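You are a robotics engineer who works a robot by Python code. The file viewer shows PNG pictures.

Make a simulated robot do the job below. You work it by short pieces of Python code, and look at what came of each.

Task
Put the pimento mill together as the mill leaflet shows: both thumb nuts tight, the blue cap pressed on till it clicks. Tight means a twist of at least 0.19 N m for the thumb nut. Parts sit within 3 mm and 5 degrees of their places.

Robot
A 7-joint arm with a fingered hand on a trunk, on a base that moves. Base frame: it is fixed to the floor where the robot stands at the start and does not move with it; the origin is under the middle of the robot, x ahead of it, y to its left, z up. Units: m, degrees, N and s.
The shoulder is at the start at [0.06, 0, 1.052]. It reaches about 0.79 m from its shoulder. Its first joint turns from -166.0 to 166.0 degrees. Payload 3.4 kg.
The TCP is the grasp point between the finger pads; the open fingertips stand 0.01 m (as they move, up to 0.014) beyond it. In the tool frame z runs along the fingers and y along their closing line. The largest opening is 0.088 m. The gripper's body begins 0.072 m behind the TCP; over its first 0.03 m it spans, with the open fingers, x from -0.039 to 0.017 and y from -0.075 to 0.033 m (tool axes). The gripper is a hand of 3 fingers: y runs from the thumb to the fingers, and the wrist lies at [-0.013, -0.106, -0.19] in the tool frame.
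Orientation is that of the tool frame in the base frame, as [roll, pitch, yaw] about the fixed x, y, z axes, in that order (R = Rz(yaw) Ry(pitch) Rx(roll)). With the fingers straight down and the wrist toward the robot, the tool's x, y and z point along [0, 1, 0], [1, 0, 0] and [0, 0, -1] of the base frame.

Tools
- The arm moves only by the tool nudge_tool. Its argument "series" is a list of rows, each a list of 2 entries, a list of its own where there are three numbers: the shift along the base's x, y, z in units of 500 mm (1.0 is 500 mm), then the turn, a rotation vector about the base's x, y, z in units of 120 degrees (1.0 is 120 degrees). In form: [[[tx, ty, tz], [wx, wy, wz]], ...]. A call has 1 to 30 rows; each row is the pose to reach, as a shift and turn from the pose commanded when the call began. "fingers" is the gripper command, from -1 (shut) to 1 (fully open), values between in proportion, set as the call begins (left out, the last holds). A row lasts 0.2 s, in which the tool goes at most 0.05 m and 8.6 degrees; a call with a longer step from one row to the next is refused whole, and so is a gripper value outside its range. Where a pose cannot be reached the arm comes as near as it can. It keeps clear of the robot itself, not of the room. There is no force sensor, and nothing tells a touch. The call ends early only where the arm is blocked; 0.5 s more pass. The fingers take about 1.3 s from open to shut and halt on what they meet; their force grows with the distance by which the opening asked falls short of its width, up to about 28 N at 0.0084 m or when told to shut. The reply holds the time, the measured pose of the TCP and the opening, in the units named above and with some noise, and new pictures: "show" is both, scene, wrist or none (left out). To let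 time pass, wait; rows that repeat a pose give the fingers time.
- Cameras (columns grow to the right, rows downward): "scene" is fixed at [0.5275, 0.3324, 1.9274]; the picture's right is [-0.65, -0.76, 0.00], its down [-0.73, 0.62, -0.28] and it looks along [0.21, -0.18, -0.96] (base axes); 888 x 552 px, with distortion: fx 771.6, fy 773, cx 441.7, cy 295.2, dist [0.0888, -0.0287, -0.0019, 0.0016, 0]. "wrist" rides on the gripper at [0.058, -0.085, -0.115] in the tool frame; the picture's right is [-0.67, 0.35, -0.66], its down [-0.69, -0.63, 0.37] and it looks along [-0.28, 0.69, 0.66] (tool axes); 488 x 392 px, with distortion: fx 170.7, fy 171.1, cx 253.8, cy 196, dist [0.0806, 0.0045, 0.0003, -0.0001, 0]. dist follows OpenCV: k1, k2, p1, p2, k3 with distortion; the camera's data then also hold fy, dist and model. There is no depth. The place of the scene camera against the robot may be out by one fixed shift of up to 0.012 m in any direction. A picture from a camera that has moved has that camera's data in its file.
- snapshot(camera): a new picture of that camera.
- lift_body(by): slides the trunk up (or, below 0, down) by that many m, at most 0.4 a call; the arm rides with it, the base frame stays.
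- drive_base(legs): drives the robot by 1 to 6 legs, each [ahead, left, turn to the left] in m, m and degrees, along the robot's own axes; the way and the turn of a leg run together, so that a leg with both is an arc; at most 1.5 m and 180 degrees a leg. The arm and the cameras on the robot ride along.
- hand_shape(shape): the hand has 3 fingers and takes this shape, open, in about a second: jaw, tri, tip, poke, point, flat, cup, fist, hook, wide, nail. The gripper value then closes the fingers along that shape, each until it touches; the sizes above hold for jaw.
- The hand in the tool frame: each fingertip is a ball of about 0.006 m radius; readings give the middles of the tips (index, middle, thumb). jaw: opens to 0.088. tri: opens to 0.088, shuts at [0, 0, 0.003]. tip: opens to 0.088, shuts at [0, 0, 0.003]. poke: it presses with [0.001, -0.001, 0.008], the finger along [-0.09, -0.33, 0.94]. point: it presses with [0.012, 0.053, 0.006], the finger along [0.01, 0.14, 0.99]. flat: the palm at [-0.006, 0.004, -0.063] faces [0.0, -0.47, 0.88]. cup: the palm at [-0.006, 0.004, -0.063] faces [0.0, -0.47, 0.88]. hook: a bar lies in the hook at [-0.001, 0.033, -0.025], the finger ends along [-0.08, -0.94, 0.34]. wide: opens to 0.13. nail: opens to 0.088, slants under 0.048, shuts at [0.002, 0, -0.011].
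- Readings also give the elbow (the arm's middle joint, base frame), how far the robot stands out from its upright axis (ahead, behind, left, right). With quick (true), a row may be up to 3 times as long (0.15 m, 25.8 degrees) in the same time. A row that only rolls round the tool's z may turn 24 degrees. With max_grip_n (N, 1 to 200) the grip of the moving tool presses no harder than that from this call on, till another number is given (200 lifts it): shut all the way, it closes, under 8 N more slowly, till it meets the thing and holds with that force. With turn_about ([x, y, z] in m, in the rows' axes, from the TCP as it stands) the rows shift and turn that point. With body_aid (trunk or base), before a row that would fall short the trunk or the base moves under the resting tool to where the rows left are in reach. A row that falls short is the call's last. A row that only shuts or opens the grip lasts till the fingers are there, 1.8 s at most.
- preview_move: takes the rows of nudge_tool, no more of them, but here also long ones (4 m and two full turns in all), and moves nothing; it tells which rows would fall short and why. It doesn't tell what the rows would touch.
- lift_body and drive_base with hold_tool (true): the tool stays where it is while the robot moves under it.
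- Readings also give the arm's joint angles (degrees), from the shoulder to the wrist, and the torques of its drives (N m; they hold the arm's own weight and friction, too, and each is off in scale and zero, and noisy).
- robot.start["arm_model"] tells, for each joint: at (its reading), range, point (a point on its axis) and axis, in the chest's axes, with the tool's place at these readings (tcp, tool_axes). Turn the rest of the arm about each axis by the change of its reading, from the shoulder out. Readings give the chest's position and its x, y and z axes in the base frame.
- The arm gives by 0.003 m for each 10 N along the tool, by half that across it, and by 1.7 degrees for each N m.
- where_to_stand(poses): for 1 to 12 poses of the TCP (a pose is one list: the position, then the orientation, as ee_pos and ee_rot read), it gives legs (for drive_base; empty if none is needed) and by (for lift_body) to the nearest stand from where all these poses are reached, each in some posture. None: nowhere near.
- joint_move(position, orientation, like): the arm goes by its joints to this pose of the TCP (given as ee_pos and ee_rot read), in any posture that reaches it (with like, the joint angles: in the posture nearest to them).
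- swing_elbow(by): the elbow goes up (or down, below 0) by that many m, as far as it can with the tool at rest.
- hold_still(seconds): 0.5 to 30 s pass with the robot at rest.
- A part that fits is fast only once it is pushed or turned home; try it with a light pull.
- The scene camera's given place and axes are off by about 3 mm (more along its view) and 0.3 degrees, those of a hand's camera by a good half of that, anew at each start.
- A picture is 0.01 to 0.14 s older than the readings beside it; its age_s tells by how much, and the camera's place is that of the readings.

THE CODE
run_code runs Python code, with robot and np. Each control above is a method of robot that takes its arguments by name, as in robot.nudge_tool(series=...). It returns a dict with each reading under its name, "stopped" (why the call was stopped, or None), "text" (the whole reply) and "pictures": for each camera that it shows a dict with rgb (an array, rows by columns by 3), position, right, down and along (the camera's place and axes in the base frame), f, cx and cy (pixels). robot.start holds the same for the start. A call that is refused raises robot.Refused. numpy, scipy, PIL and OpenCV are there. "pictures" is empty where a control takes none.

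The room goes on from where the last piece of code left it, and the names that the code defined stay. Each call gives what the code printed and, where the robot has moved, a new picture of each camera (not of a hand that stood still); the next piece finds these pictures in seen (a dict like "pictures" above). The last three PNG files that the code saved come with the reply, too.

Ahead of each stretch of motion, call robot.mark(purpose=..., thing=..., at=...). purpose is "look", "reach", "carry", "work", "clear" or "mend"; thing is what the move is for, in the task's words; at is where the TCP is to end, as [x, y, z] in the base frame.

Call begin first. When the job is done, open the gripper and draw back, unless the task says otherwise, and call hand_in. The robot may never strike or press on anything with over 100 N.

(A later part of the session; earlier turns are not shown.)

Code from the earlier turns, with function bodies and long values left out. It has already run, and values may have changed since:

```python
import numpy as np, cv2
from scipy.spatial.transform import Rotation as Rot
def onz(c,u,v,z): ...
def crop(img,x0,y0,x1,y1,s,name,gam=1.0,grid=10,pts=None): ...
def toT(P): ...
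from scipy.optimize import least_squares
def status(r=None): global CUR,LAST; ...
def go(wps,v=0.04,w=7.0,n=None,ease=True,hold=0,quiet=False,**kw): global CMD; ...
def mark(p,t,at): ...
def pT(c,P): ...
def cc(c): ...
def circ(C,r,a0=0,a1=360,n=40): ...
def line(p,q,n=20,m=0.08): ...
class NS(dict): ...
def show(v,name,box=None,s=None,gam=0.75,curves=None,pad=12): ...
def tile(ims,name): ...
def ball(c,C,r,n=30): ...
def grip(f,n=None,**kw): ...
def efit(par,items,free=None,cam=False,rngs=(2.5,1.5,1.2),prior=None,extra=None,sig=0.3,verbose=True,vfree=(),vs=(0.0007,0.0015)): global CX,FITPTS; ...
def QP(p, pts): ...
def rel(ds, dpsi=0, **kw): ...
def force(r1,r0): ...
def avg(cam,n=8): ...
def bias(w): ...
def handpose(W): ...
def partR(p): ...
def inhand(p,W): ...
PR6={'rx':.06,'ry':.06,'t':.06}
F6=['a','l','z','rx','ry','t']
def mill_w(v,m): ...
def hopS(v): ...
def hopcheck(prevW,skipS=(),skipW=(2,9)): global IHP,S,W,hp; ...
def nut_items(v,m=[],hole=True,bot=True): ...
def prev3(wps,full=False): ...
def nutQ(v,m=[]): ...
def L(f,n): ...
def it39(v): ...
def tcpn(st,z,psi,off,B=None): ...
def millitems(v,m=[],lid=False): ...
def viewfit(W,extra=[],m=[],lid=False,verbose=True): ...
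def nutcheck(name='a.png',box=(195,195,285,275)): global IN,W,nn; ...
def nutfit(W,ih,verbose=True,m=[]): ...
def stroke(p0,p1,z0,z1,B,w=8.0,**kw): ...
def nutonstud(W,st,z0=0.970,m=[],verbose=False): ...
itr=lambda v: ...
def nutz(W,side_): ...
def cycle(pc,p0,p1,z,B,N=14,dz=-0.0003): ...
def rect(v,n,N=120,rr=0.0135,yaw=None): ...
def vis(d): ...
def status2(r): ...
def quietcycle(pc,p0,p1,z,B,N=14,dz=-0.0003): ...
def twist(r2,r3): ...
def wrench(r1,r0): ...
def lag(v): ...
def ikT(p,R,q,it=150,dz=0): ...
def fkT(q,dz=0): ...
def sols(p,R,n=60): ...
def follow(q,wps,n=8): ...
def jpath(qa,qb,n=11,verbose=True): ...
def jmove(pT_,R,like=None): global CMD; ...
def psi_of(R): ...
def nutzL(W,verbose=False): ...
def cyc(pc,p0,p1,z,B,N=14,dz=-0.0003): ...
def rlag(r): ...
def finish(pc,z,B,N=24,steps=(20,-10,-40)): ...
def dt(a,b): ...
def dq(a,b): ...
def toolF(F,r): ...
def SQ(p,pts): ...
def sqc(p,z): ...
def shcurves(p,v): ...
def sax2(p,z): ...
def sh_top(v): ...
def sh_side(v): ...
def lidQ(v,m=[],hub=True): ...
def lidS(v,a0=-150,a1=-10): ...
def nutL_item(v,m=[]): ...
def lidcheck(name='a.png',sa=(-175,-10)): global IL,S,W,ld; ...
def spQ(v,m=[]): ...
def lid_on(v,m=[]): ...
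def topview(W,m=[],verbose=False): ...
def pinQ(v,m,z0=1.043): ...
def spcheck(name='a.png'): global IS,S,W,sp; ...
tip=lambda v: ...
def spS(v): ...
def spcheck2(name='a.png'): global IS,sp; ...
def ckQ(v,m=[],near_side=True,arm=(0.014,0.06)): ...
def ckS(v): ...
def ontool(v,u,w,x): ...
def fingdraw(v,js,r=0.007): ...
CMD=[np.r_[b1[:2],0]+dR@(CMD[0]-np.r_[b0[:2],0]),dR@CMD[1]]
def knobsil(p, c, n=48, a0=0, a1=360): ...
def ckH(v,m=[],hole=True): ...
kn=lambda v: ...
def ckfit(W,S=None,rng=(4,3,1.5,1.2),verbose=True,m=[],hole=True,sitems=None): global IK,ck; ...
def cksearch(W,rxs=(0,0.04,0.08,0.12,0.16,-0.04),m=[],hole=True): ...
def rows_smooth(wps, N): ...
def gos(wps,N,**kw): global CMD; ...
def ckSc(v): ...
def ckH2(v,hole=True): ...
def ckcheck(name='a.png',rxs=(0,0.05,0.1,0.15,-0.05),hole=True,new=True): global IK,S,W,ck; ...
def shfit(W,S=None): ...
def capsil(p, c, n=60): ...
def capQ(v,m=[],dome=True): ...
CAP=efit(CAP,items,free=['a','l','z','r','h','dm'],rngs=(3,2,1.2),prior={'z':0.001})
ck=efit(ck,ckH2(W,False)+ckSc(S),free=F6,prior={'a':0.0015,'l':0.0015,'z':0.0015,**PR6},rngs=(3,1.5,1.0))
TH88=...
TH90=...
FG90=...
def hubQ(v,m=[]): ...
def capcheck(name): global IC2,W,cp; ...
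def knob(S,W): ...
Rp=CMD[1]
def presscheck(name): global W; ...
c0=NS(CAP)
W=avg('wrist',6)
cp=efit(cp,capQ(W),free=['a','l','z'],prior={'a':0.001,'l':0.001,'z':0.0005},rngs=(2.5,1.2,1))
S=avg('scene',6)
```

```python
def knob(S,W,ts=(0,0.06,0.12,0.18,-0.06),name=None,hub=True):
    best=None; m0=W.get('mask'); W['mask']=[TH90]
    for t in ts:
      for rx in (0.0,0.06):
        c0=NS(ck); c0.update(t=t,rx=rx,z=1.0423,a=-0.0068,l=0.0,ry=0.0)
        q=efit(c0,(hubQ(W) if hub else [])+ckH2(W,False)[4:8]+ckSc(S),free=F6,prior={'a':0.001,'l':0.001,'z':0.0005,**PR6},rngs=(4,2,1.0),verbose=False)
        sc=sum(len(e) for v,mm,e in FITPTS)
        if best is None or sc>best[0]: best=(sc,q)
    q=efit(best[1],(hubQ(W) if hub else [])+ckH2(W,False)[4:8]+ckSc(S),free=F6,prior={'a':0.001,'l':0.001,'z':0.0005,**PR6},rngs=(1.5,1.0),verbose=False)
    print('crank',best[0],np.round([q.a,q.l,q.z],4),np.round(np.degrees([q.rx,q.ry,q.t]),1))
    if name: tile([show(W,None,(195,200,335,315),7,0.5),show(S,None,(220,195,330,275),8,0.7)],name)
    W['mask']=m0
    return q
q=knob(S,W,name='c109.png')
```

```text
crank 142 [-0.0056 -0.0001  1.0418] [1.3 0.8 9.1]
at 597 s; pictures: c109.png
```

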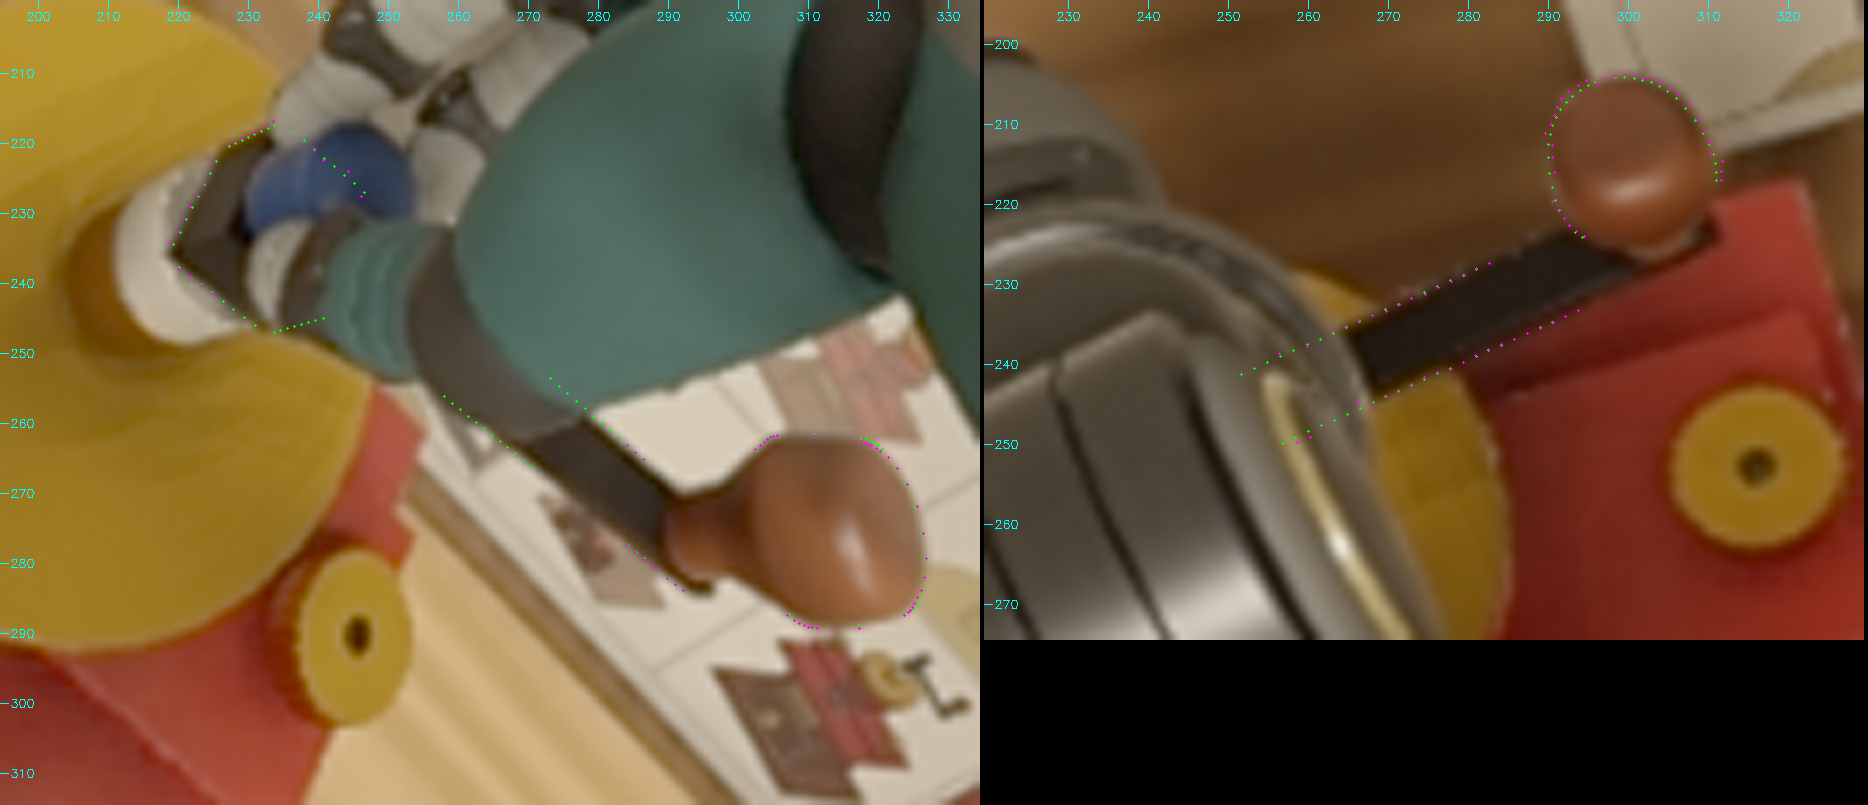

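```python
rel([[-0.0005,-0.0004,-0.003]],dpsi=-8.5,v=0.002,w=2.5)
capcheck('c110.png'); S=avg('scene',6); q=knob(S,W); W110=W
rel([[0.0012,0,0.009],[0.0014,0,0.0145]],v=0.004)
capcheck('c111.png'); S=avg('scene',6); q=knob(S,W); W111=W
```

```text
t 598.3 stop None T [-0.0075 -0.0005  1.0521] psi -3.46 zax [ 0.0108  0.0035 -0.9999] err(mm) [1.72 0.09 7.31] open 0.0057
   q [-58.1, 37.5, -52.3, 73.4, 19.6, 46.0, 15.9] tau [-1.36, -4.01, 0.94, 0.02, 0.28, 1.24, -0.08] tips [[0.007, 0.0106, 0.0045], [-0.0086, 0.0072, 0.002], [0.0057, -0.0099, 0.002]] trunk [-0.529, 0.061]
   moved(mm) [ 0.62 -1.26 -0.72]
cap [-0.0069 -0.0001  1.0414] in hand [-1.87  0.84  9.47] hand [-0.0077  0.0018  1.0508] cmd [-0.0092 -0.0006  1.0448] bias [1.47 2.39 6.03] F [-0.3 -1.3 16.3]
crank 139 [-0.0064 -0.0006  1.0413] [-0.3  0.4 -3.9]
t 600.5 stop None T [-0.0067  0.002   1.0586] psi -3.56 zax [-0.0005  0.0009 -1.    ] err(mm) [ 1.13  2.63 -0.68] open 0.0056
   q [-57.4, 37.6, -52.2, 71.3, 19.4, 48.3, 16.0] tau [-0.27, -10.28, -2.53, -5.04, -0.05, -0.23, 0.01] tips [[0.005, -0.0037, -0.0018], [-0.0078, 0.0159, 0.0066], [-0.0095, -0.0044, 0.0009]] trunk [-0.529, 0.061]
   moved(mm) [0.82 2.54 6.52]
cap [-0.006   0.0005  1.049 ] in hand [-0.19  0.6  10.1 ] hand [-0.0066  0.0007  1.0591] cmd [-0.0078 -0.0006  1.0593] bias [ 1.18  1.28 -0.18] F [-1.3  0.1  2.4]
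crank 132 [-0.0054 -0.0025  1.0416] [ 4.3  1.5 14. ]
at 601 s; pictures: scene, wrist, c110.png, c111.png
```

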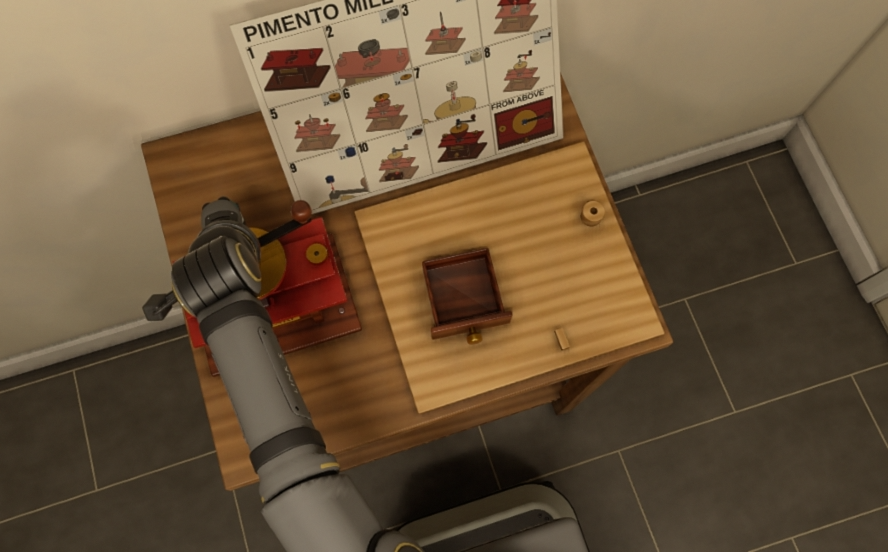

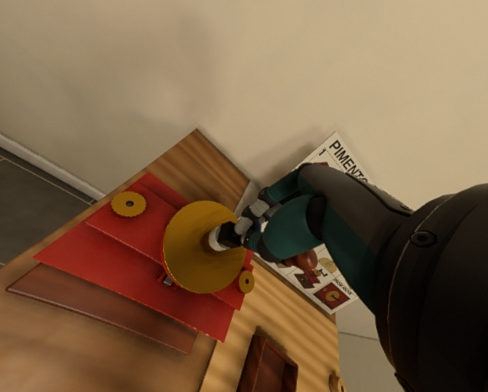

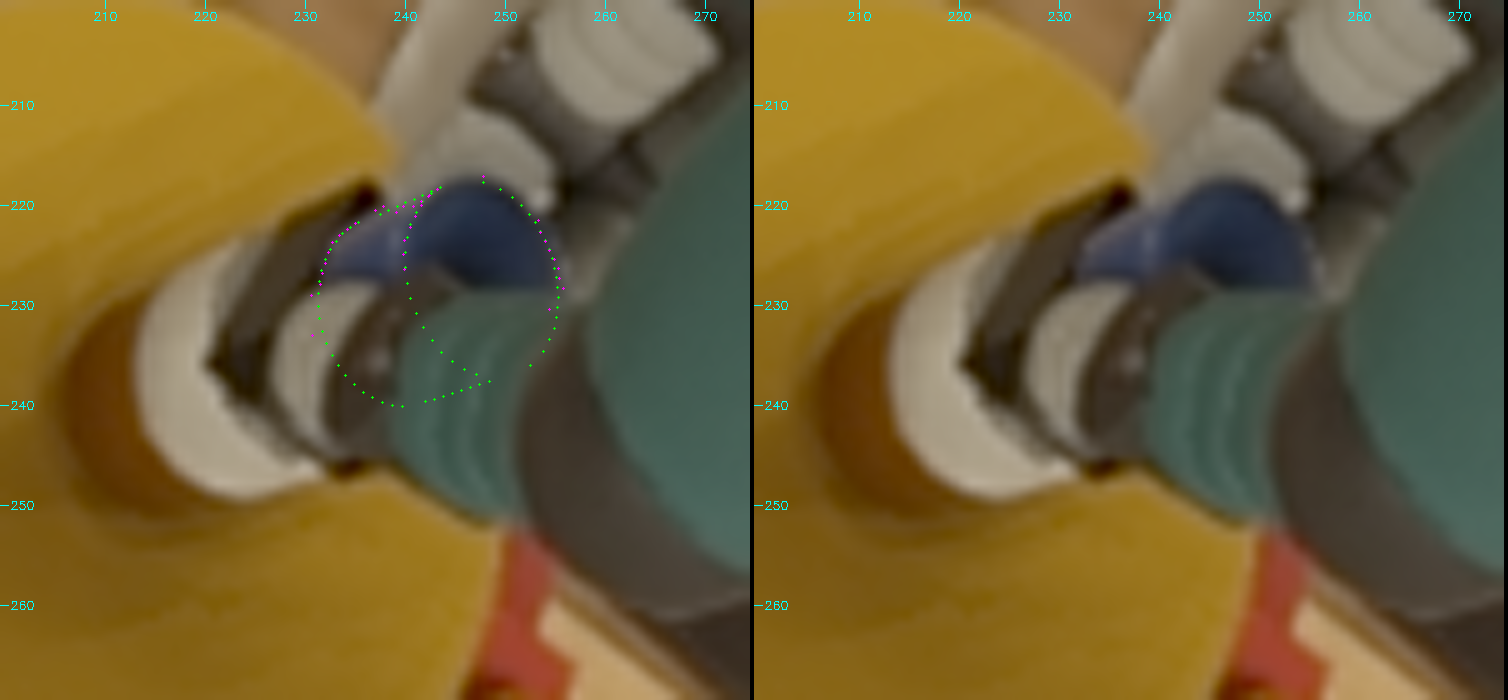

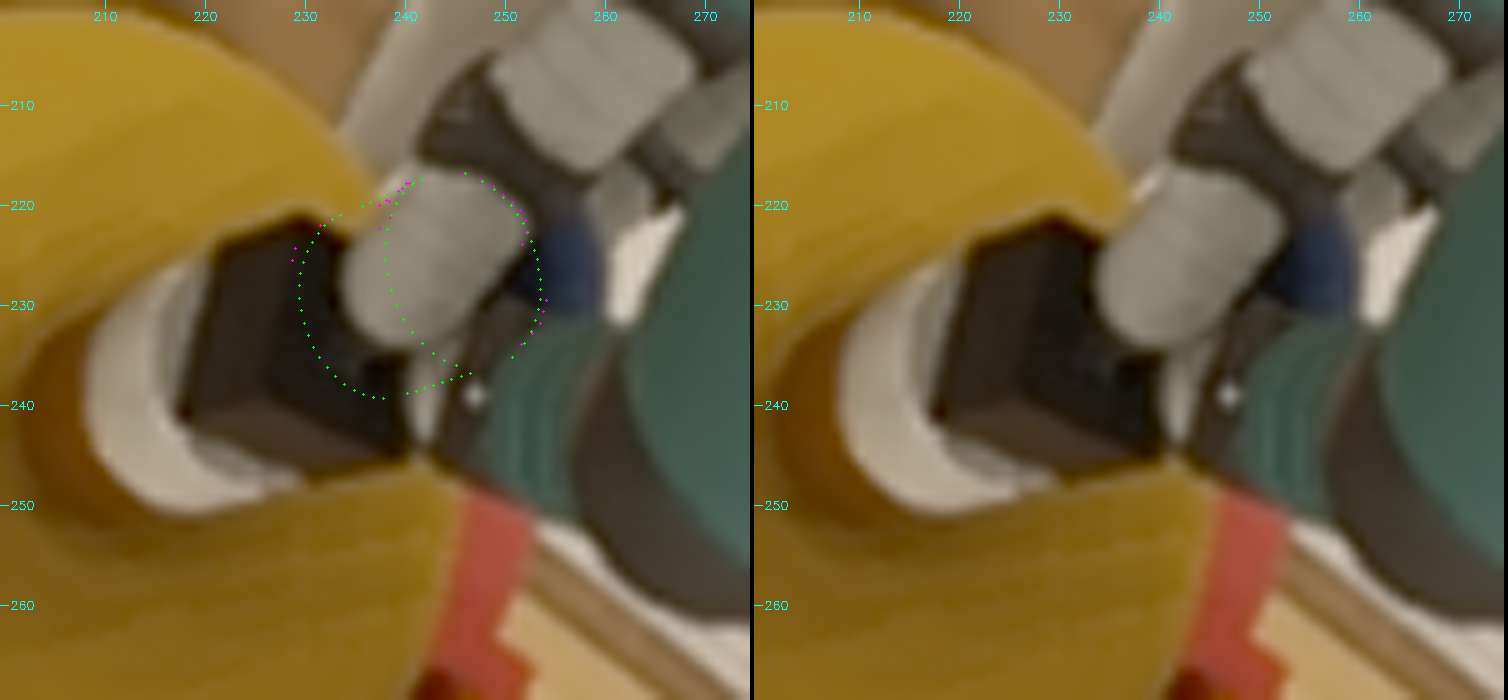

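```python
W=avg('wrist',16); S=avg('scene',8); W112=W
W['mask']=[TH90,FG90]; W['d']=np.zeros(6); topview(W)
t,R=handpose(W); print(t,[np.round(t+R@np.array(x),4).tolist() for x in LAST['fingertips']])
cur=[circ((-0.0068,0,1.0515),0.0008,n=6),circ((-0.0068,0,1.0488),0.0027,n=16),circ((-0.0068,0,1.0425),0.0027,n=16)]
tile([show(W,None,(210,195,290,265),11,0.45,curves=cur),crop(W,210,195,290,265,11,None,0.45)],'c112.png')
crop(S,170,180,340,320,6,'c113.png',0.7)
```

```text
[-0.0066  0.0007  1.0591] [[-0.01, 0.0059, 1.0609], [0.0088, -0.0081, 1.0525], [-0.0116, -0.0085, 1.0582]]
at 601 s; pictures: c112.png, c113.png
```

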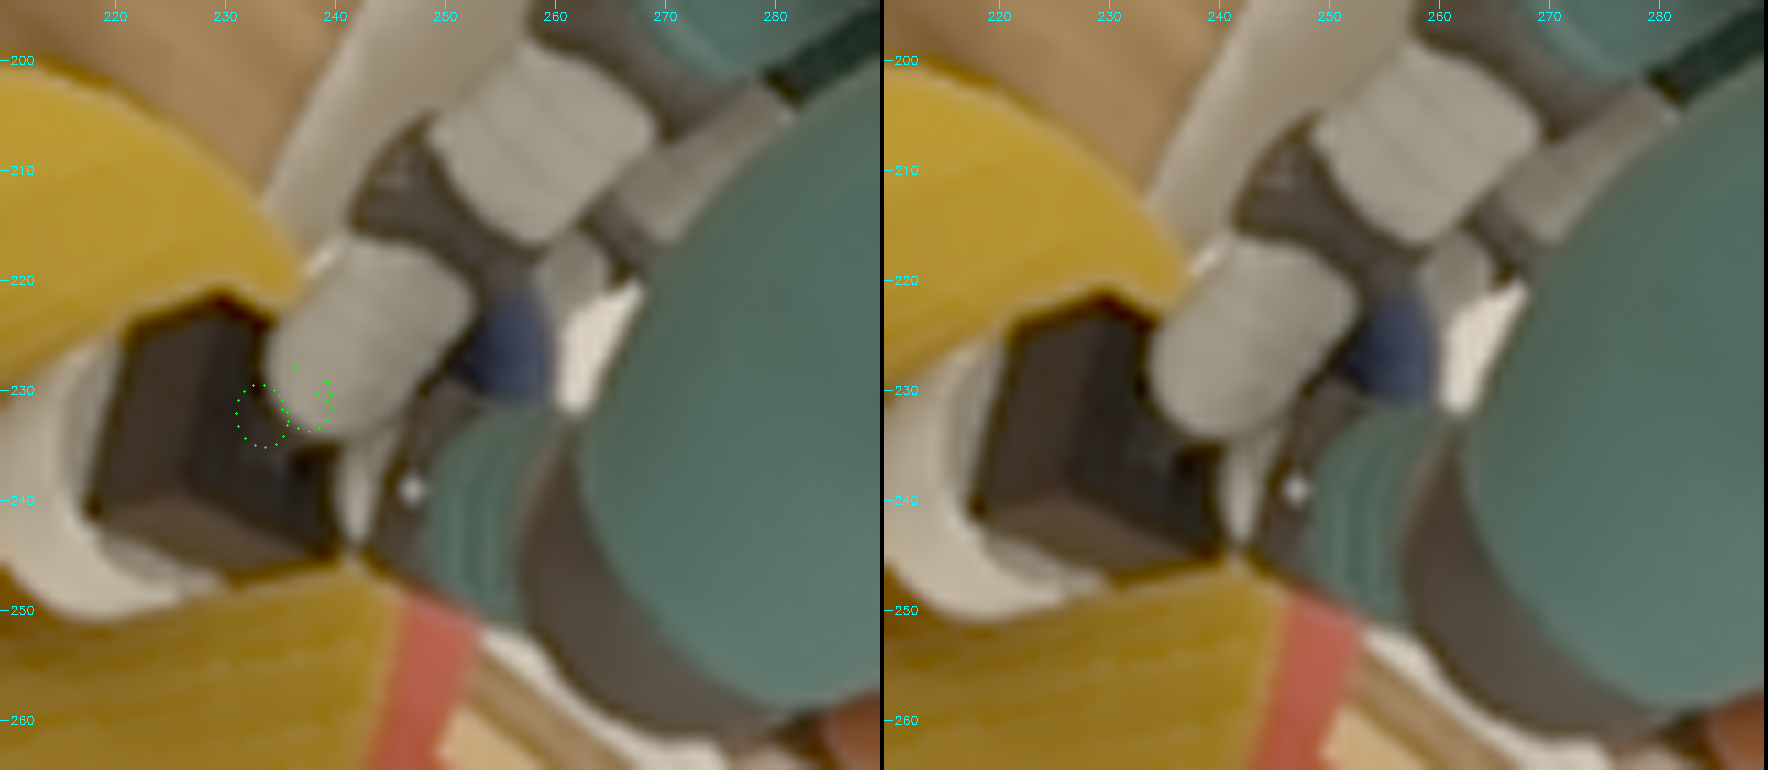

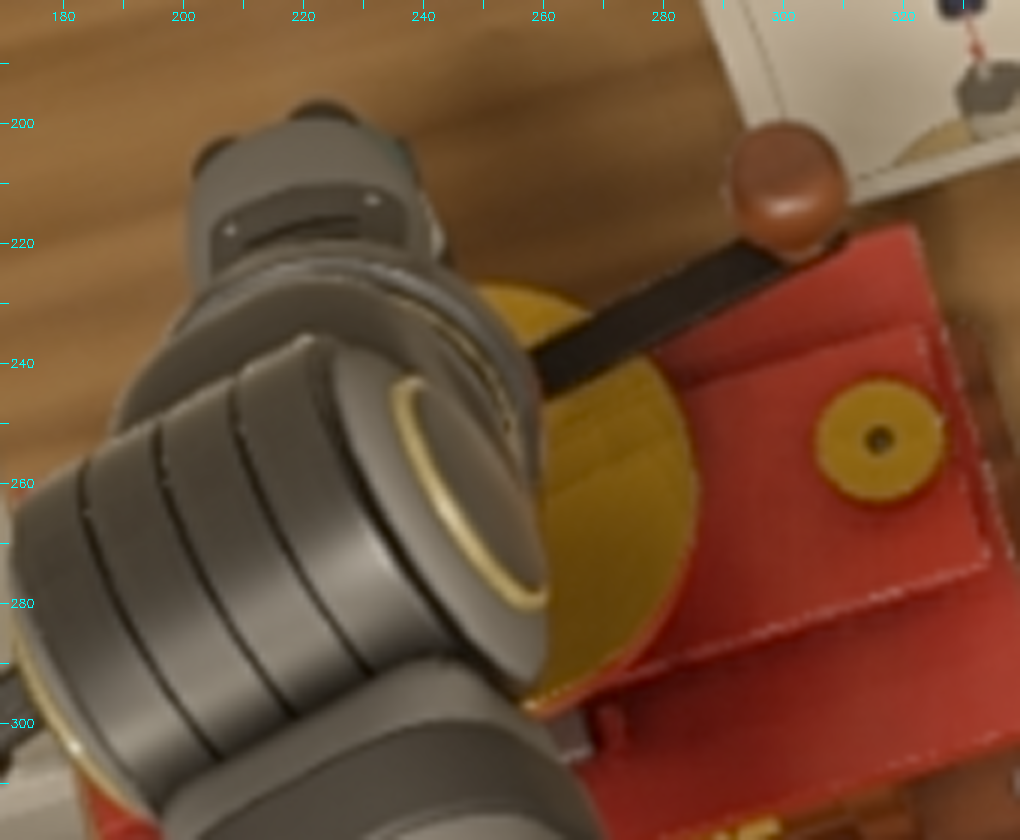

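```python
tp=np.array([t+R@np.array(x) for x in LAST['fingertips']])
def circum(P):
    a,b=P[0]-P[2],P[1]-P[2]; n=np.cross(a,b); c=P[2]+np.cross((a@a)*b-(b@b)*a,n)/(2*n@n); n/=np.linalg.norm(n); n*=np.sign(n[2]); return c,n,np.linalg.norm(c-P[0])
c,n,r=circum(tp); print(c,n,r)
def capat(c,n,h):
    q=NS(CAP); rv=np.cross([0,0,1],n); rv*=np.arccos(n[2])/max(np.linalg.norm(rv),1e-9); o=c-n*h; q.update(a=o[0],l=o[1],z=o[2],rx=rv[0],ry=rv[1],t=0); return q
def capcur(q): return [QP(q,circ((0,0,0),q.r)),QP(q,circ((0,0,q.h),q.r)),QP(q,circ((0,0,q.h+0.75*q.dm),q.r/2,n=20))]
q=capat(c,n,0.0075)
im=W['rgb'].astype(float); bl=np.clip((im[...,2]+3)/(im[...,0]+3)-0.5,0,1.2)/1.2
V=dict(W); V['rgb']=np.repeat((bl*255)[...,None],3,2)
tile([show(W,None,(215,200,285,260),12,0.4,curves=capcur(q)+[ball(cc(W),x,0.006) for x in tp]),show(V,None,(215,200,285,260),12,1,curves=capcur(q))],'c114.png')
```

```text
[-0.0012 -0.0018  1.0567] [ 0.2676 -0.2069  0.9411] 0.012470688247330565
at 601 s; pictures: c114.png
```

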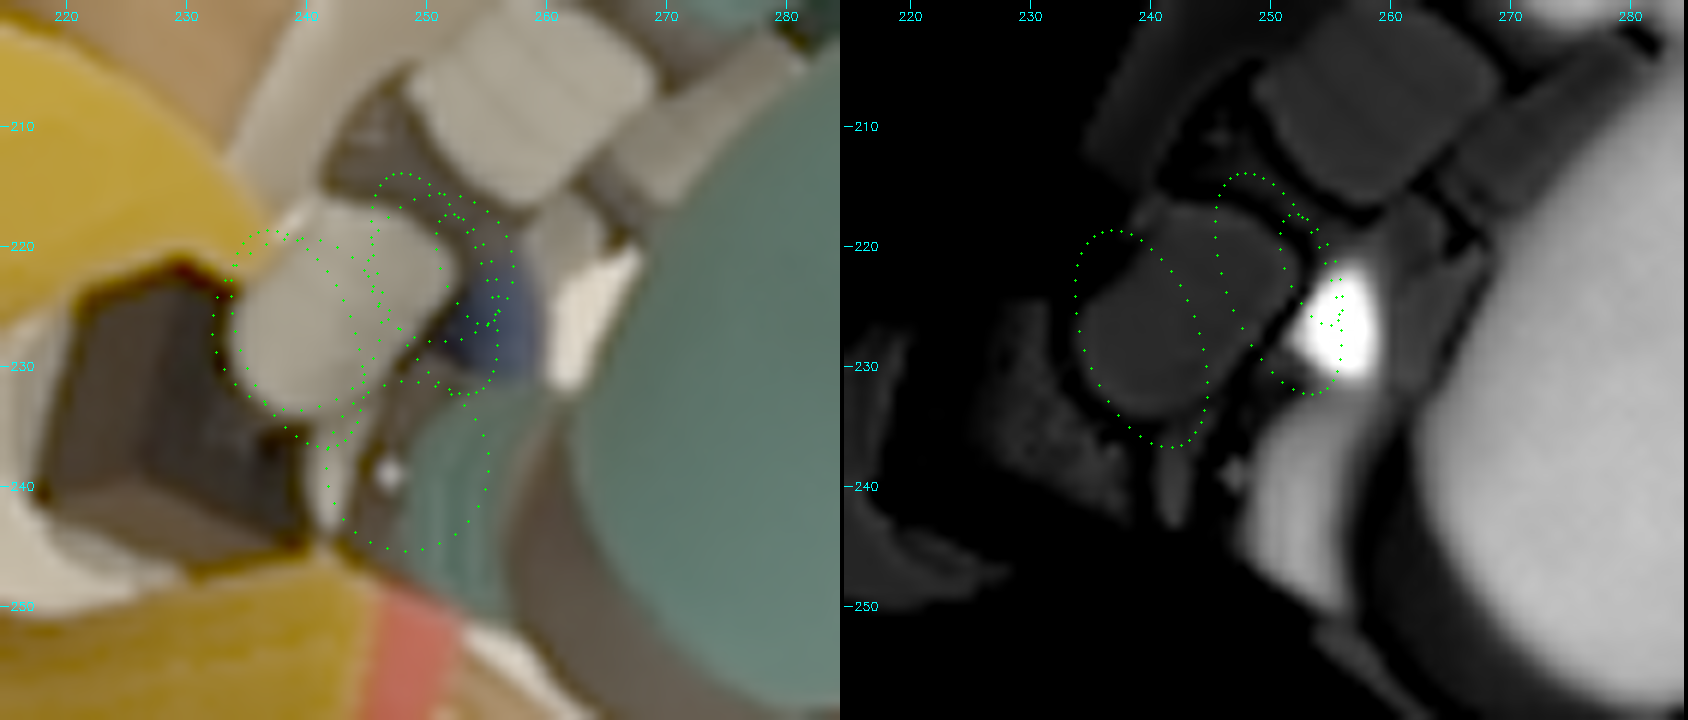

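```python
prof=np.array([(0,0),(8.7,0),(8.7,11.5),(8.2,13.0),(6.5,14.7),(3.5,16.1),(0,16.6)])*1e-3
from matplotlib.path import Path as _P
```

```text
Traceback (most recent call last):
  File "code203", line 3, in <module>
    from matplotlib.path import Path as _P
ModuleNotFoundError: No module named 'matplotlib'
at 601 s; pictures: none, as the robot has not moved
```

```python
tile([crop(W,228,210,270,248,22,None,0.4,grid=5),crop(V,228,210,270,248,22,None,1,grid=5)],'c115.png')
```

```text
at 601 s; pictures: c115.png
```

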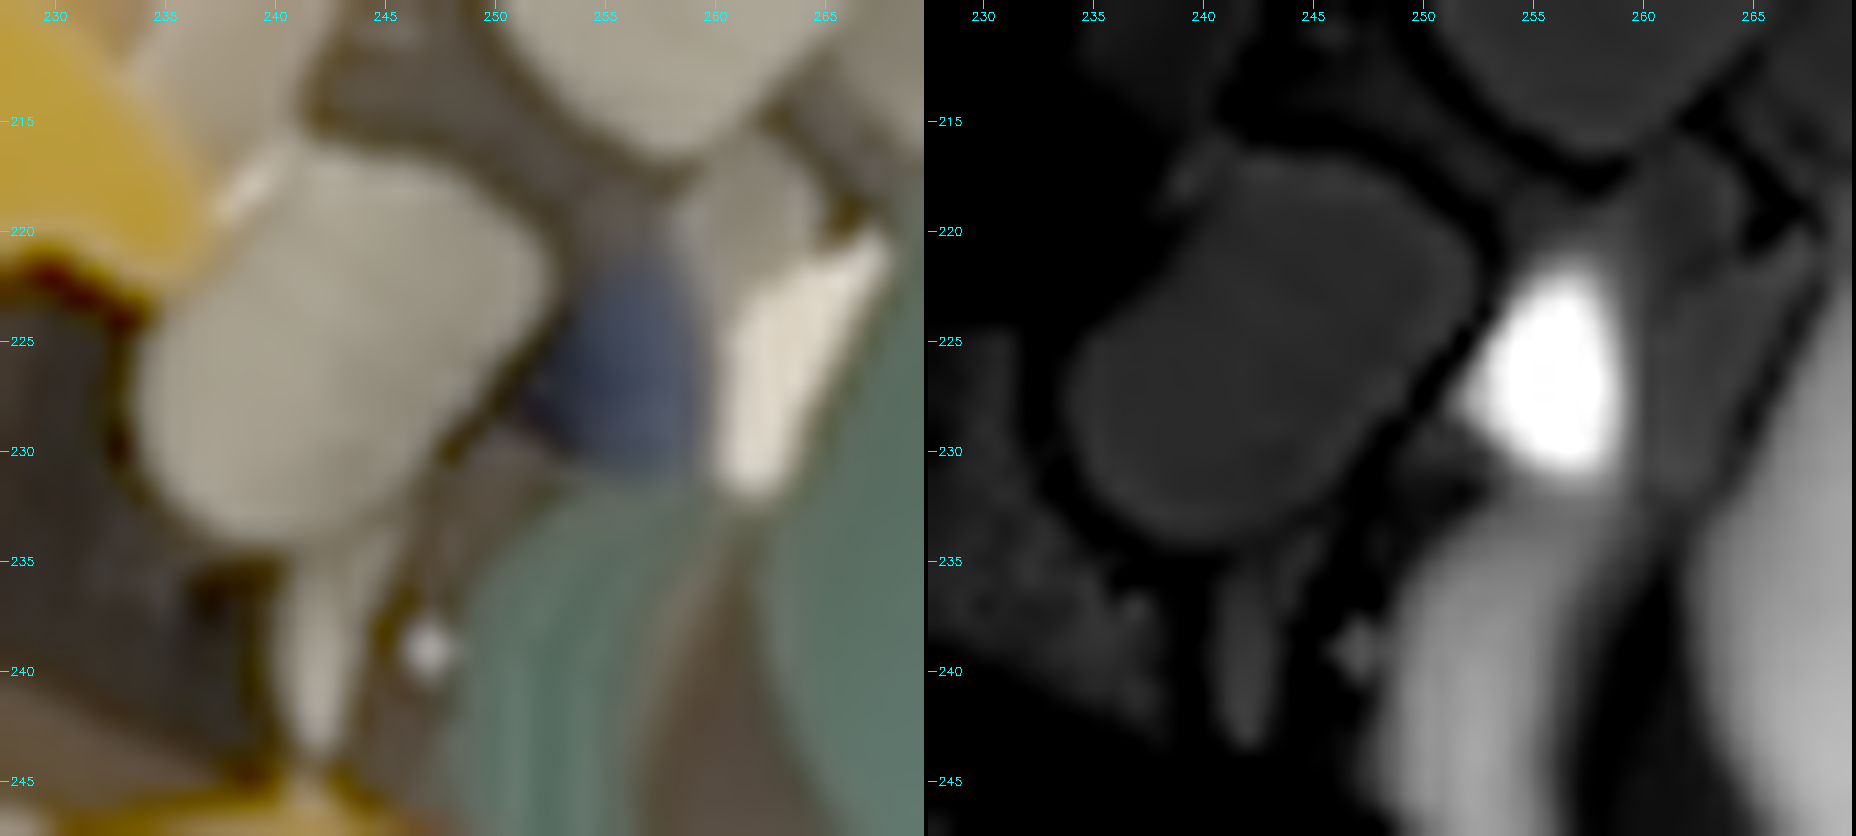

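```python
prof=np.array([(0,0),(8.7,0),(8.7,12.0),(8.3,13.1),(6.5,14.6),(3.5,16.0),(0,16.6)])*1e-3
def sdprof(rz,prof):
    A,B=prof[:-1],prof[1:]; d=B-A; tt=np.clip(((rz-A)*d).sum(1)/(d*d).sum(1),0,1); dist=np.linalg.norm(A+tt[:,None]*d-rz,axis=1).min()
    ins=cv2.pointPolygonTest((prof*1e3).astype(np.float32),(float(rz[0]*1e3+1e-4),float(rz[1]*1e3)),False)>0
    return -dist if ins else dist
def locp(q,x): y=partR(q).T@(x-[q.a,q.l,q.z]); return np.array([np.hypot(y[0],y[1]),y[2]])
th=np.linspace(0,2*np.pi,48,endpoint=False); CPTS=np.vstack([np.c_[r*np.cos(th),r*np.sin(th),np.full(48,z)] for r,z in prof[1:-1]]+[[0,0,0.0166]])
cW=cc(W)
edge=[(257.8,220.7),(259.0,223.2),(259.7,227),(259.7,230.3)]; outside=[(236,221),(238.5,218),(240,216.5),(232.5,226),(232.5,230),(234.5,234),(238,236),(239,240)]
def resid(x,tp=tp):
    q=NS(CAP); q.update(a=x[0]*1e-3,l=x[1]*1e-3,z=x[2]*1e-3,rx=x[3],ry=x[4],t=0)
    h=cv2.convexHull(pT(cW,QP(q,CPTS)).astype(np.float32))
    r=[cv2.pointPolygonTest(h,e,True)/0.3 for e in edge]+[max(0,cv2.pointPolygonTest(h,(float(e[0]),float(e[1])),True))/0.4 for e in outside]
    r+=[(sdprof(locp(q,p),prof)-0.0039)/0.0007 for p in tp]
    r+=[max(0,1.0425-QP(q,CPTS)[:,2].min())/0.0003]
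    return np.array(r)
rng=np.random.default_rng(0); sols=[]
for i in range(60):
    x0=np.r_[c*1e3-[0,0,7]+rng.normal(0,2,3),rng.normal(0,0.4,2)]
    s=least_squares(resid,x0,x_scale=[1,1,1,0.1,0.1],diff_step=None,max_nfev=40,jac=lambda x:np.array([(resid(x+d)-resid(x-d))/(2*d.max()) for d in np.diag([.05,.05,.05,.005,.005])]).T)
    sols.append((s.cost,s.x))
sols.sort(key=lambda s:s[0])
for cst,x in sols[:40:2]:
    q=NS(CAP); q.update(a=x[0]*1e-3,l=x[1]*1e-3,z=x[2]*1e-3,rx=x[3],ry=x[4],t=0)
    print(round(cst,2),np.round(x[:3],1),np.round(np.degrees(x[3:]),0),'tips',[np.round(locp(q,p)*1e3,1).tolist() for p in tp],'pin ball',np.round(locp(q,np.array([-0.0052,-0.002,1.0488]))*1e3,1))
```

```text
0.72 [  -6.2   -8.2 1060. ] [ 189. -191.] tips [[12.7, 7.3], [12.7, 10.9], [4.1, -4.0]] pin ball [11.7  5.3]
0.8 [  -4.4   -8.8 1058.3] [-66.  44.] tips [[12.8, 9.4], [12.8, 6.7], [6.1, -3.7]] pin ball [11.2  3.3]
1.89 [   1.6   -8.8 1054.8] [-46. -23.] tips [[7.8, 18.0], [6.7, -3.5], [11.8, 6.8]] pin ball [10.9  3.3]
1.89 [   1.6   -8.8 1054.8] [-46. -23.] tips [[7.8, 18.0], [6.7, -3.5], [11.8, 6.8]] pin ball [10.9  3.3]
1.89 [   1.6   -8.8 1054.8] [-46. -23.] tips [[7.8, 18.0], [6.7, -3.5], [11.8, 6.8]] pin ball [10.9  3.3]
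1.89 [   1.6   -8.8 1054.8] [-46. -23.] tips [[7.8, 18.0], [6.7, -3.5], [11.8, 6.8]] pin ball [10.9  3.3]
1.89 [   1.6   -8.8 1054.8] [-46. -23.] tips [[7.8, 18.0], [6.8, -3.5], [11.8, 6.8]] pin ball [10.9  3.3]
4.14 [   5.7   -3.3 1055. ] [ 10. -58.] tips [[12.0, 15.0], [5.3, -3.2], [6.8, 17.1]] pin ball [11.2  5.9]
4.69 [   4.4    1.  1059.7] [ 52. -69.] tips [[12.6, 8.5], [12.3, 1.6], [3.2, 18.4]] pin ball [11.9  8.9]
4.71 [  -3.3   -2.8 1052. ] [10. 16.] tips [[13.2, 5.1], [12.4, 4.7], [10.9, 4.6]] pin ball [ 0.9 -3.7]
4.71 [  -3.3   -2.7 1052. ] [10. 16.] tips [[13.1, 5.0], [12.4, 4.7], [10.9, 4.6]] pin ball [ 0.9 -3.7]
4.71 [  -3.3   -2.7 1052. ] [10. 16.] tips [[13.1, 5.0], [12.4, 4.7], [10.9, 4.6]] pin ball [ 0.9 -3.7]
4.71 [  -3.3   -2.7 1052. ] [10. 16.] tips [[13.1, 5.0], [12.4, 4.7], [10.9, 4.5]] pin ball [ 0.9 -3.7]
4.71 [  -3.3   -2.8 1052. ] [10. 16.] tips [[13.2, 5.0], [12.4, 4.7], [10.9, 4.6]] pin ball [ 0.9 -3.7]
4.71 [  -3.3   -2.7 1052. ] [10. 16.] tips [[13.1, 5.0], [12.4, 4.7], [10.9, 4.6]] pin ball [ 0.9 -3.7]
4.72 [  -3.3   -2.8 1052. ] [10. 16.] tips [[13.2, 5.1], [12.4, 4.7], [10.9, 4.5]] pin ball [ 0.9 -3.7]
4.72 [  -3.3   -2.8 1052. ] [10. 16.] tips [[13.2, 5.1], [12.4, 4.7], [10.9, 4.5]] pin ball [ 0.9 -3.7]
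4.72 [  -3.3   -2.8 1052. ] [10. 16.] tips [[13.2, 5.1], [12.4, 4.7], [10.9, 4.5]] pin ball [ 0.9 -3.7]
4.72 [  -3.3   -2.8 1052. ] [10. 16.] tips [[13.2, 5.1], [12.4, 4.7], [10.9, 4.5]] pin ball [ 0.9 -3.7]
4.72 [  -3.3   -2.8 1052. ] [10. 16.] tips [[13.2, 5.1], [12.4, 4.7], [10.9, 4.5]] pin ball [ 0.9 -3.7]
at 601 s; pictures: none, as the robot has not moved
```

```python
TH112=np.array([(232,226),(236,219),(242,205),(258,190),(300,180),(330,190),(330,240),(281,262),(268,265),(246,252),(239,245),(239,236),(234,235)],float)
W['mask']=[TH112]; W['d']=np.zeros(6); topview(W,verbose=True)
best=None
for t0 in (0.15,0.22,0.3):
    c0=NS(ck); c0.update(t=t0,rx=0.06,z=1.0425,a=-0.0065,l=-0.001,ry=0.0)
    its=hubQ(W)[:4]+[(W,lambda p,c:QP(p,line((p.hb,p.hb,0),(-p.hb,p.hb,0),8,0.1)),{'minG':1.5}),(W,lambda p,c:QP(p,line((-p.hb,p.hb,0),(-p.hb,-p.hb,0),8,0.1)),{'minG':1.5}),(W,lambda p,c:QP(p,line((p.hb,p.hb,0),(p.hb,-p.hb,0),8,0.1)),{'minG':1.5})]+ckSc(S)
    S['mask']=[np.array([(200,200),(245,220),(260,238),(262,300),(200,300)],float)]
    q=efit(c0,its,free=F6,prior={'a':0.002,'l':0.002,'z':0.001,**PR6},rngs=(4,2,1.0))
    print(np.round(np.degrees([q.rx,q.ry,q.t]),1))
tile([show(W,None,(195,200,275,270),11,0.45),show(S,None,(240,190,330,265),9,0.7)],'c116.png')
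t,R=handpose(W); cW=cc(W)
def ontool(u,v,x):
    o=toT(cW['position']); d=toT(onz(cW,u,v,1.05))-o; o2=R.T@(o-t); d2=R.T@d; return o2+d2*(x-o2[0])/d2[0]
print('index tip',ontool(239.5,227.5,0.005),'DIP',ontool(249,214.5,0.005),'mid link',ontool(259,207,0.005))
print([np.round(pT(cW,(t+R@np.array(x))[None])[0],1) for x in LAST['fingertips']])
```

```text
cost 25.3 
res 0:14/0.10/0.05 1:27/0.03/0.17 2:47/-0.04/0.33 3:11/-0.04/0.07 4:30/-0.38/0.19
  view d (T, mm, mrad) [-0.05 -1.26  0.44] [ 0.22 -0.47 -0.86]
cost 18.9 a=-0.0059(0.20) l=-0.0026(0.12) z=1.0415(0.36) rx=0.0976(9.64) ry=0.0079(7.08) t=0.2640(4.81)
res 0:8/-0.17/0.05 1:8/0.00/0.08 2:8/-0.10/0.11 3:8/-0.16/0.07 4:7/-0.07/0.18 5:6/-0.13/0.08 6:2/0.21/0.04 7:15/-0.04/0.21 8:22/0.12/0.17 9:35/0.09/0.28
[ 5.6  0.5 15.1]
cost 17.1 a=-0.0059(0.20) l=-0.0025(0.12) z=1.0415(0.36) rx=0.0972(9.77) ry=0.0088(7.19) t=0.2640(4.84)
res 0:8/-0.17/0.05 1:8/0.00/0.08 2:8/-0.09/0.11 3:8/-0.15/0.06 4:7/-0.07/0.18 5:6/-0.14/0.08 6:2/0.21/0.04 7:15/-0.05/0.21 8:22/0.12/0.17 9:33/0.09/0.28
[ 5.6  0.5 15.1]
cost 17.0 a=-0.0060(0.20) l=-0.0025(0.12) z=1.0416(0.36) rx=0.0982(9.80) ry=0.0089(7.19) t=0.2646(4.85)
res 0:8/-0.17/0.05 1:8/0.01/0.08 2:8/-0.08/0.11 3:8/-0.15/0.07 4:7/-0.08/0.18 5:6/-0.13/0.08 6:2/0.21/0.04 7:15/-0.05/0.21 8:22/0.11/0.17 9:33/0.09/0.28
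[ 5.6  0.5 15.2]
index tip [ 0.005  -0.0054 -0.0033] DIP [ 0.005   0.008  -0.0081] mid link [ 0.005   0.0126 -0.0189]
[array([239.2, 226.4]), array([251.2, 221.8]), array([248.4, 238.2])]
at 601 s; pictures: c116.png
```

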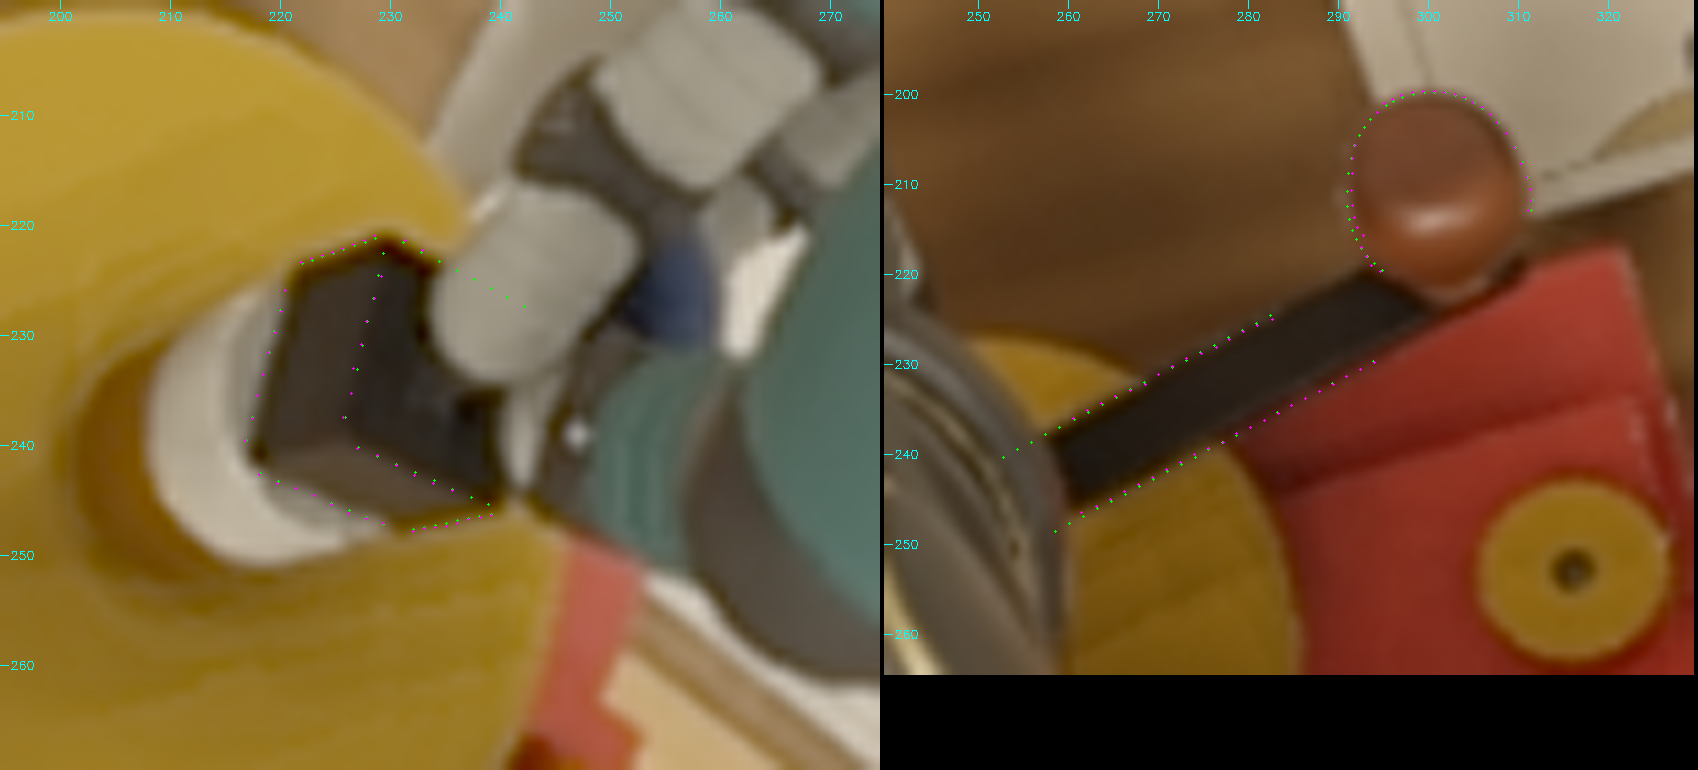

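```python
profH=np.array([(0,9.2),(3.0,9.2),(3.0,0.8),(3.8,0),(8.7,0),(8.7,12.0),(8.3,13.1),(6.5,14.6),(3.5,16.0),(0,16.6)])*1e-3
# signed distance grid
gr=np.arange(0,30,0.1); gz=np.arange(-20,40,0.1)
from scipy import ndimage as ndi
def sdgrid(prof):
    P=np.vstack([prof,prof[::-1]*[-1,1]])*1e3; img=np.zeros((600,600),np.uint8); cv2.fillPoly(img,[np.round(np.c_[P[:,0]*10+300,P[:,1]*10+200]*16).astype(np.int32)],1,shift=4)
    return (ndi.distance_transform_edt(1-img)-ndi.distance_transform_edt(img))[:,300:]*0.1
G=sdgrid(profH)
def sd(Rm,o,X):
    y=(X*1e3-o)@Rm; return ndi.map_coordinates(G,[(y[:,2]+20)*10,np.hypot(y[:,0],y[:,1])*10],order=1,mode='nearest')
tp=np.array([t+R@np.array(x) for x in LAST['fingertips']])
lk=lambda A,B:np.array([t+R@(np.array(A)+(np.array(B)-A)*s) for s in np.linspace(0,1,8)])
LI=lk([0.005,-0.0042,-0.0022],[0.005,0.008,-0.008]); LM=lk([-0.0078,0.0159,0.0066],[-0.008,0.024,-0.004]); LT=lk([-0.0095,-0.0044,0.0009],[-0.008,-0.012,-0.010])
pinp=np.array([[-0.0059,-0.0022,z] for z in (1.0488,1.047,1.045,1.043)])
def resid2(x):
    Rm=Rot.from_rotvec([x[3],x[4],0]).as_matrix(); P=CPTS@Rm.T+x[:3]*1e-3
    h=cv2.convexHull(pT(cW,P).astype(np.float32))
    r=[cv2.pointPolygonTest(h,e,True)/0.4 for e in edge]+[max(0,cv2.pointPolygonTest(h,(float(e[0]),float(e[1])),True))/0.4 for e in outside]
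    r+=[(sd(Rm,x[:3],L).min()-4.0)/0.8 for L in (LI,LM,LT)]
    r+=[max(0,1.0425-P[:,2].min())/0.0003,max(0,2.6-sd(Rm,x[:3],pinp).min())/0.5]
    return np.array(r)
sols=[]
for i in range(150):
    rv=rng.normal(0,0.6,2); n=Rot.from_rotvec([rv[0],rv[1],0]).as_matrix()[:,2]
    x0=np.r_[c*1e3-7*n+rng.normal(0,1.5,3),rv]
    s=least_squares(resid2,x0,x_scale=[1,1,1,0.1,0.1],max_nfev=30,jac=lambda x:np.array([(resid2(x+d)-resid2(x-d))/(2*d.max()) for d in np.diag([.1,.1,.1,.01,.01])]).T)
    sols.append((s.cost,s.x))
sols.sort(key=lambda s:s[0]); seenx=[]
for cst,x in sols:
    if cst>15 or any(np.abs((x-y)*[1,1,1,8,8]).max()<1 for y in seenx): continue
    seenx.append(x); q=NS(CAP); q.update(a=x[0]*1e-3,l=x[1]*1e-3,z=x[2]*1e-3,rx=x[3],ry=x[4],t=0)
    print(round(cst,2),np.round(x[:3],1),np.round(np.degrees(x[3:]),0),'tips',[np.round(locp(q,p)*1e3,1).tolist() for p in tp],'pin ball',np.round(locp(q,pinp[0])*1e3,1))
```

```text
1.51 [  -9.8   -8.4 1059. ] [-29.  88.] tips [[13.8, 4.2], [8.0, 18.0], [1.0, -1.7]] pin ball [11.   6.1]
2.83 [   2.6   -7.4 1064.8] [-111.  -92.] tips [[12.6, 13.9], [11.6, 7.4], [12.0, 10.2]] pin ball [ 3.7 18.5]
3.32 [   3.8   -6.2 1064.7] [ -89. -113.] tips [[12.7, 13.9], [11.4, 6.9], [12.3, 11.6]] pin ball [ 3.1 18.8]
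3.4 [   6.3   -5.3 1053.6] [  3. -57.] tips [[12.1, 17.2], [2.9, -2.6], [6.4, 17.6]] pin ball [11.1  7.5]
3.58 [  -3.    -2.4 1051.6] [21. 16.] tips [[13.9, 3.5], [11.6, 5.9], [11.0, 5.7]] pin ball [ 2.3 -3.4]
5.61 [   2.6   -9.2 1054.1] [-44. -31.] tips [[6.3, 19.8], [5.7, -3.1], [11.4, 9.4]] pin ball [11.   5.4]
6.01 [  -5.1   -9.7 1058.4] [-66.  60.] tips [[14.3, 8.2], [10.9, 10.4], [5.6, -3.5]] pin ball [11.1  4.9]
6.81 [  -6.2   -9.8 1057.8] [-58.  59.] tips [[14.0, 8.6], [11.4, 11.2], [4.7, -2.9]] pin ball [10.9  4.4]
9.22 [  -1.9  -12.1 1053.3] [-52.   6.] tips [[11.0, 18.0], [10.9, 3.7], [10.3, 4.8]] pin ball [10.6  4.7]
9.35 [   5.1    0.3 1057.9] [ 56. -64.] tips [[14.4, 7.9], [10.4, 2.3], [4.5, 18.3]] pin ball [11.3  9.2]
9.97 [   4.6    0.4 1058.5] [ 71. -61.] tips [[14.9, 5.1], [10.4, 4.1], [6.5, 17.3]] pin ball [11.   9.5]
10.0 [  -1.1  -10.8 1054.6] [-60.  12.] tips [[12.0, 15.9], [10.1, 3.0], [11.1, 1.9]] pin ball [10.7  3.8]
10.21 [   4.5    0.9 1056.9] [ 54. -53.] tips [[14.1, 7.3], [10.6, 2.3], [5.8, 17.8]] pin ball [11.5  7.3]
11.68 [  -7.5   -3.8 1054.9] [ 8. 56.] tips [[11.7, 0.1], [11.3, 12.8], [6.9, -1.0]] pin ball [ 6.1 -2.1]
at 601 s; pictures: none, as the robot has not moved
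```

```python
mark('mend','blue cap',toT(CMD[0])+[0,0,0.012])
r0=LAST
gos([(toT(CMD[0])+[0,0,0.008],CMD[1])],6)
W=avg('wrist',12); W['mask']=[TH112]; W['d']=np.zeros(6); topview(W); W113=W
print(force(LAST,r0)[0],bias(W)*1e3)
tile([crop(W112,215,200,280,260,13,None,0.45),crop(W,215,200,280,260,13,None,0.45)],'c117.png')
```

```text
t 602.2 stop None T [-0.005  -0.0005  1.0664] psi -3.49 zax [-0.0008  0.0011 -1.    ] err(mm) [ 2.82  0.07 -0.91] open 0.0067
   q [-57.1, 37.4, -52.2, 70.1, 19.2, 49.5, 16.1] tau [0.1, -10.39, -2.65, -5.51, -0.05, -0.31, 0.03] tips [[0.0042, -0.0026, -0.0014], [-0.01, 0.0179, 0.0059], [-0.0021, -0.0042, 0.0005]] trunk [-0.529, 0.061]
[-1.2454 -0.07   -0.3462] [ 1.509   1.5939 -1.4604]
at 602 s; pictures: scene, wrist, c117.png
```

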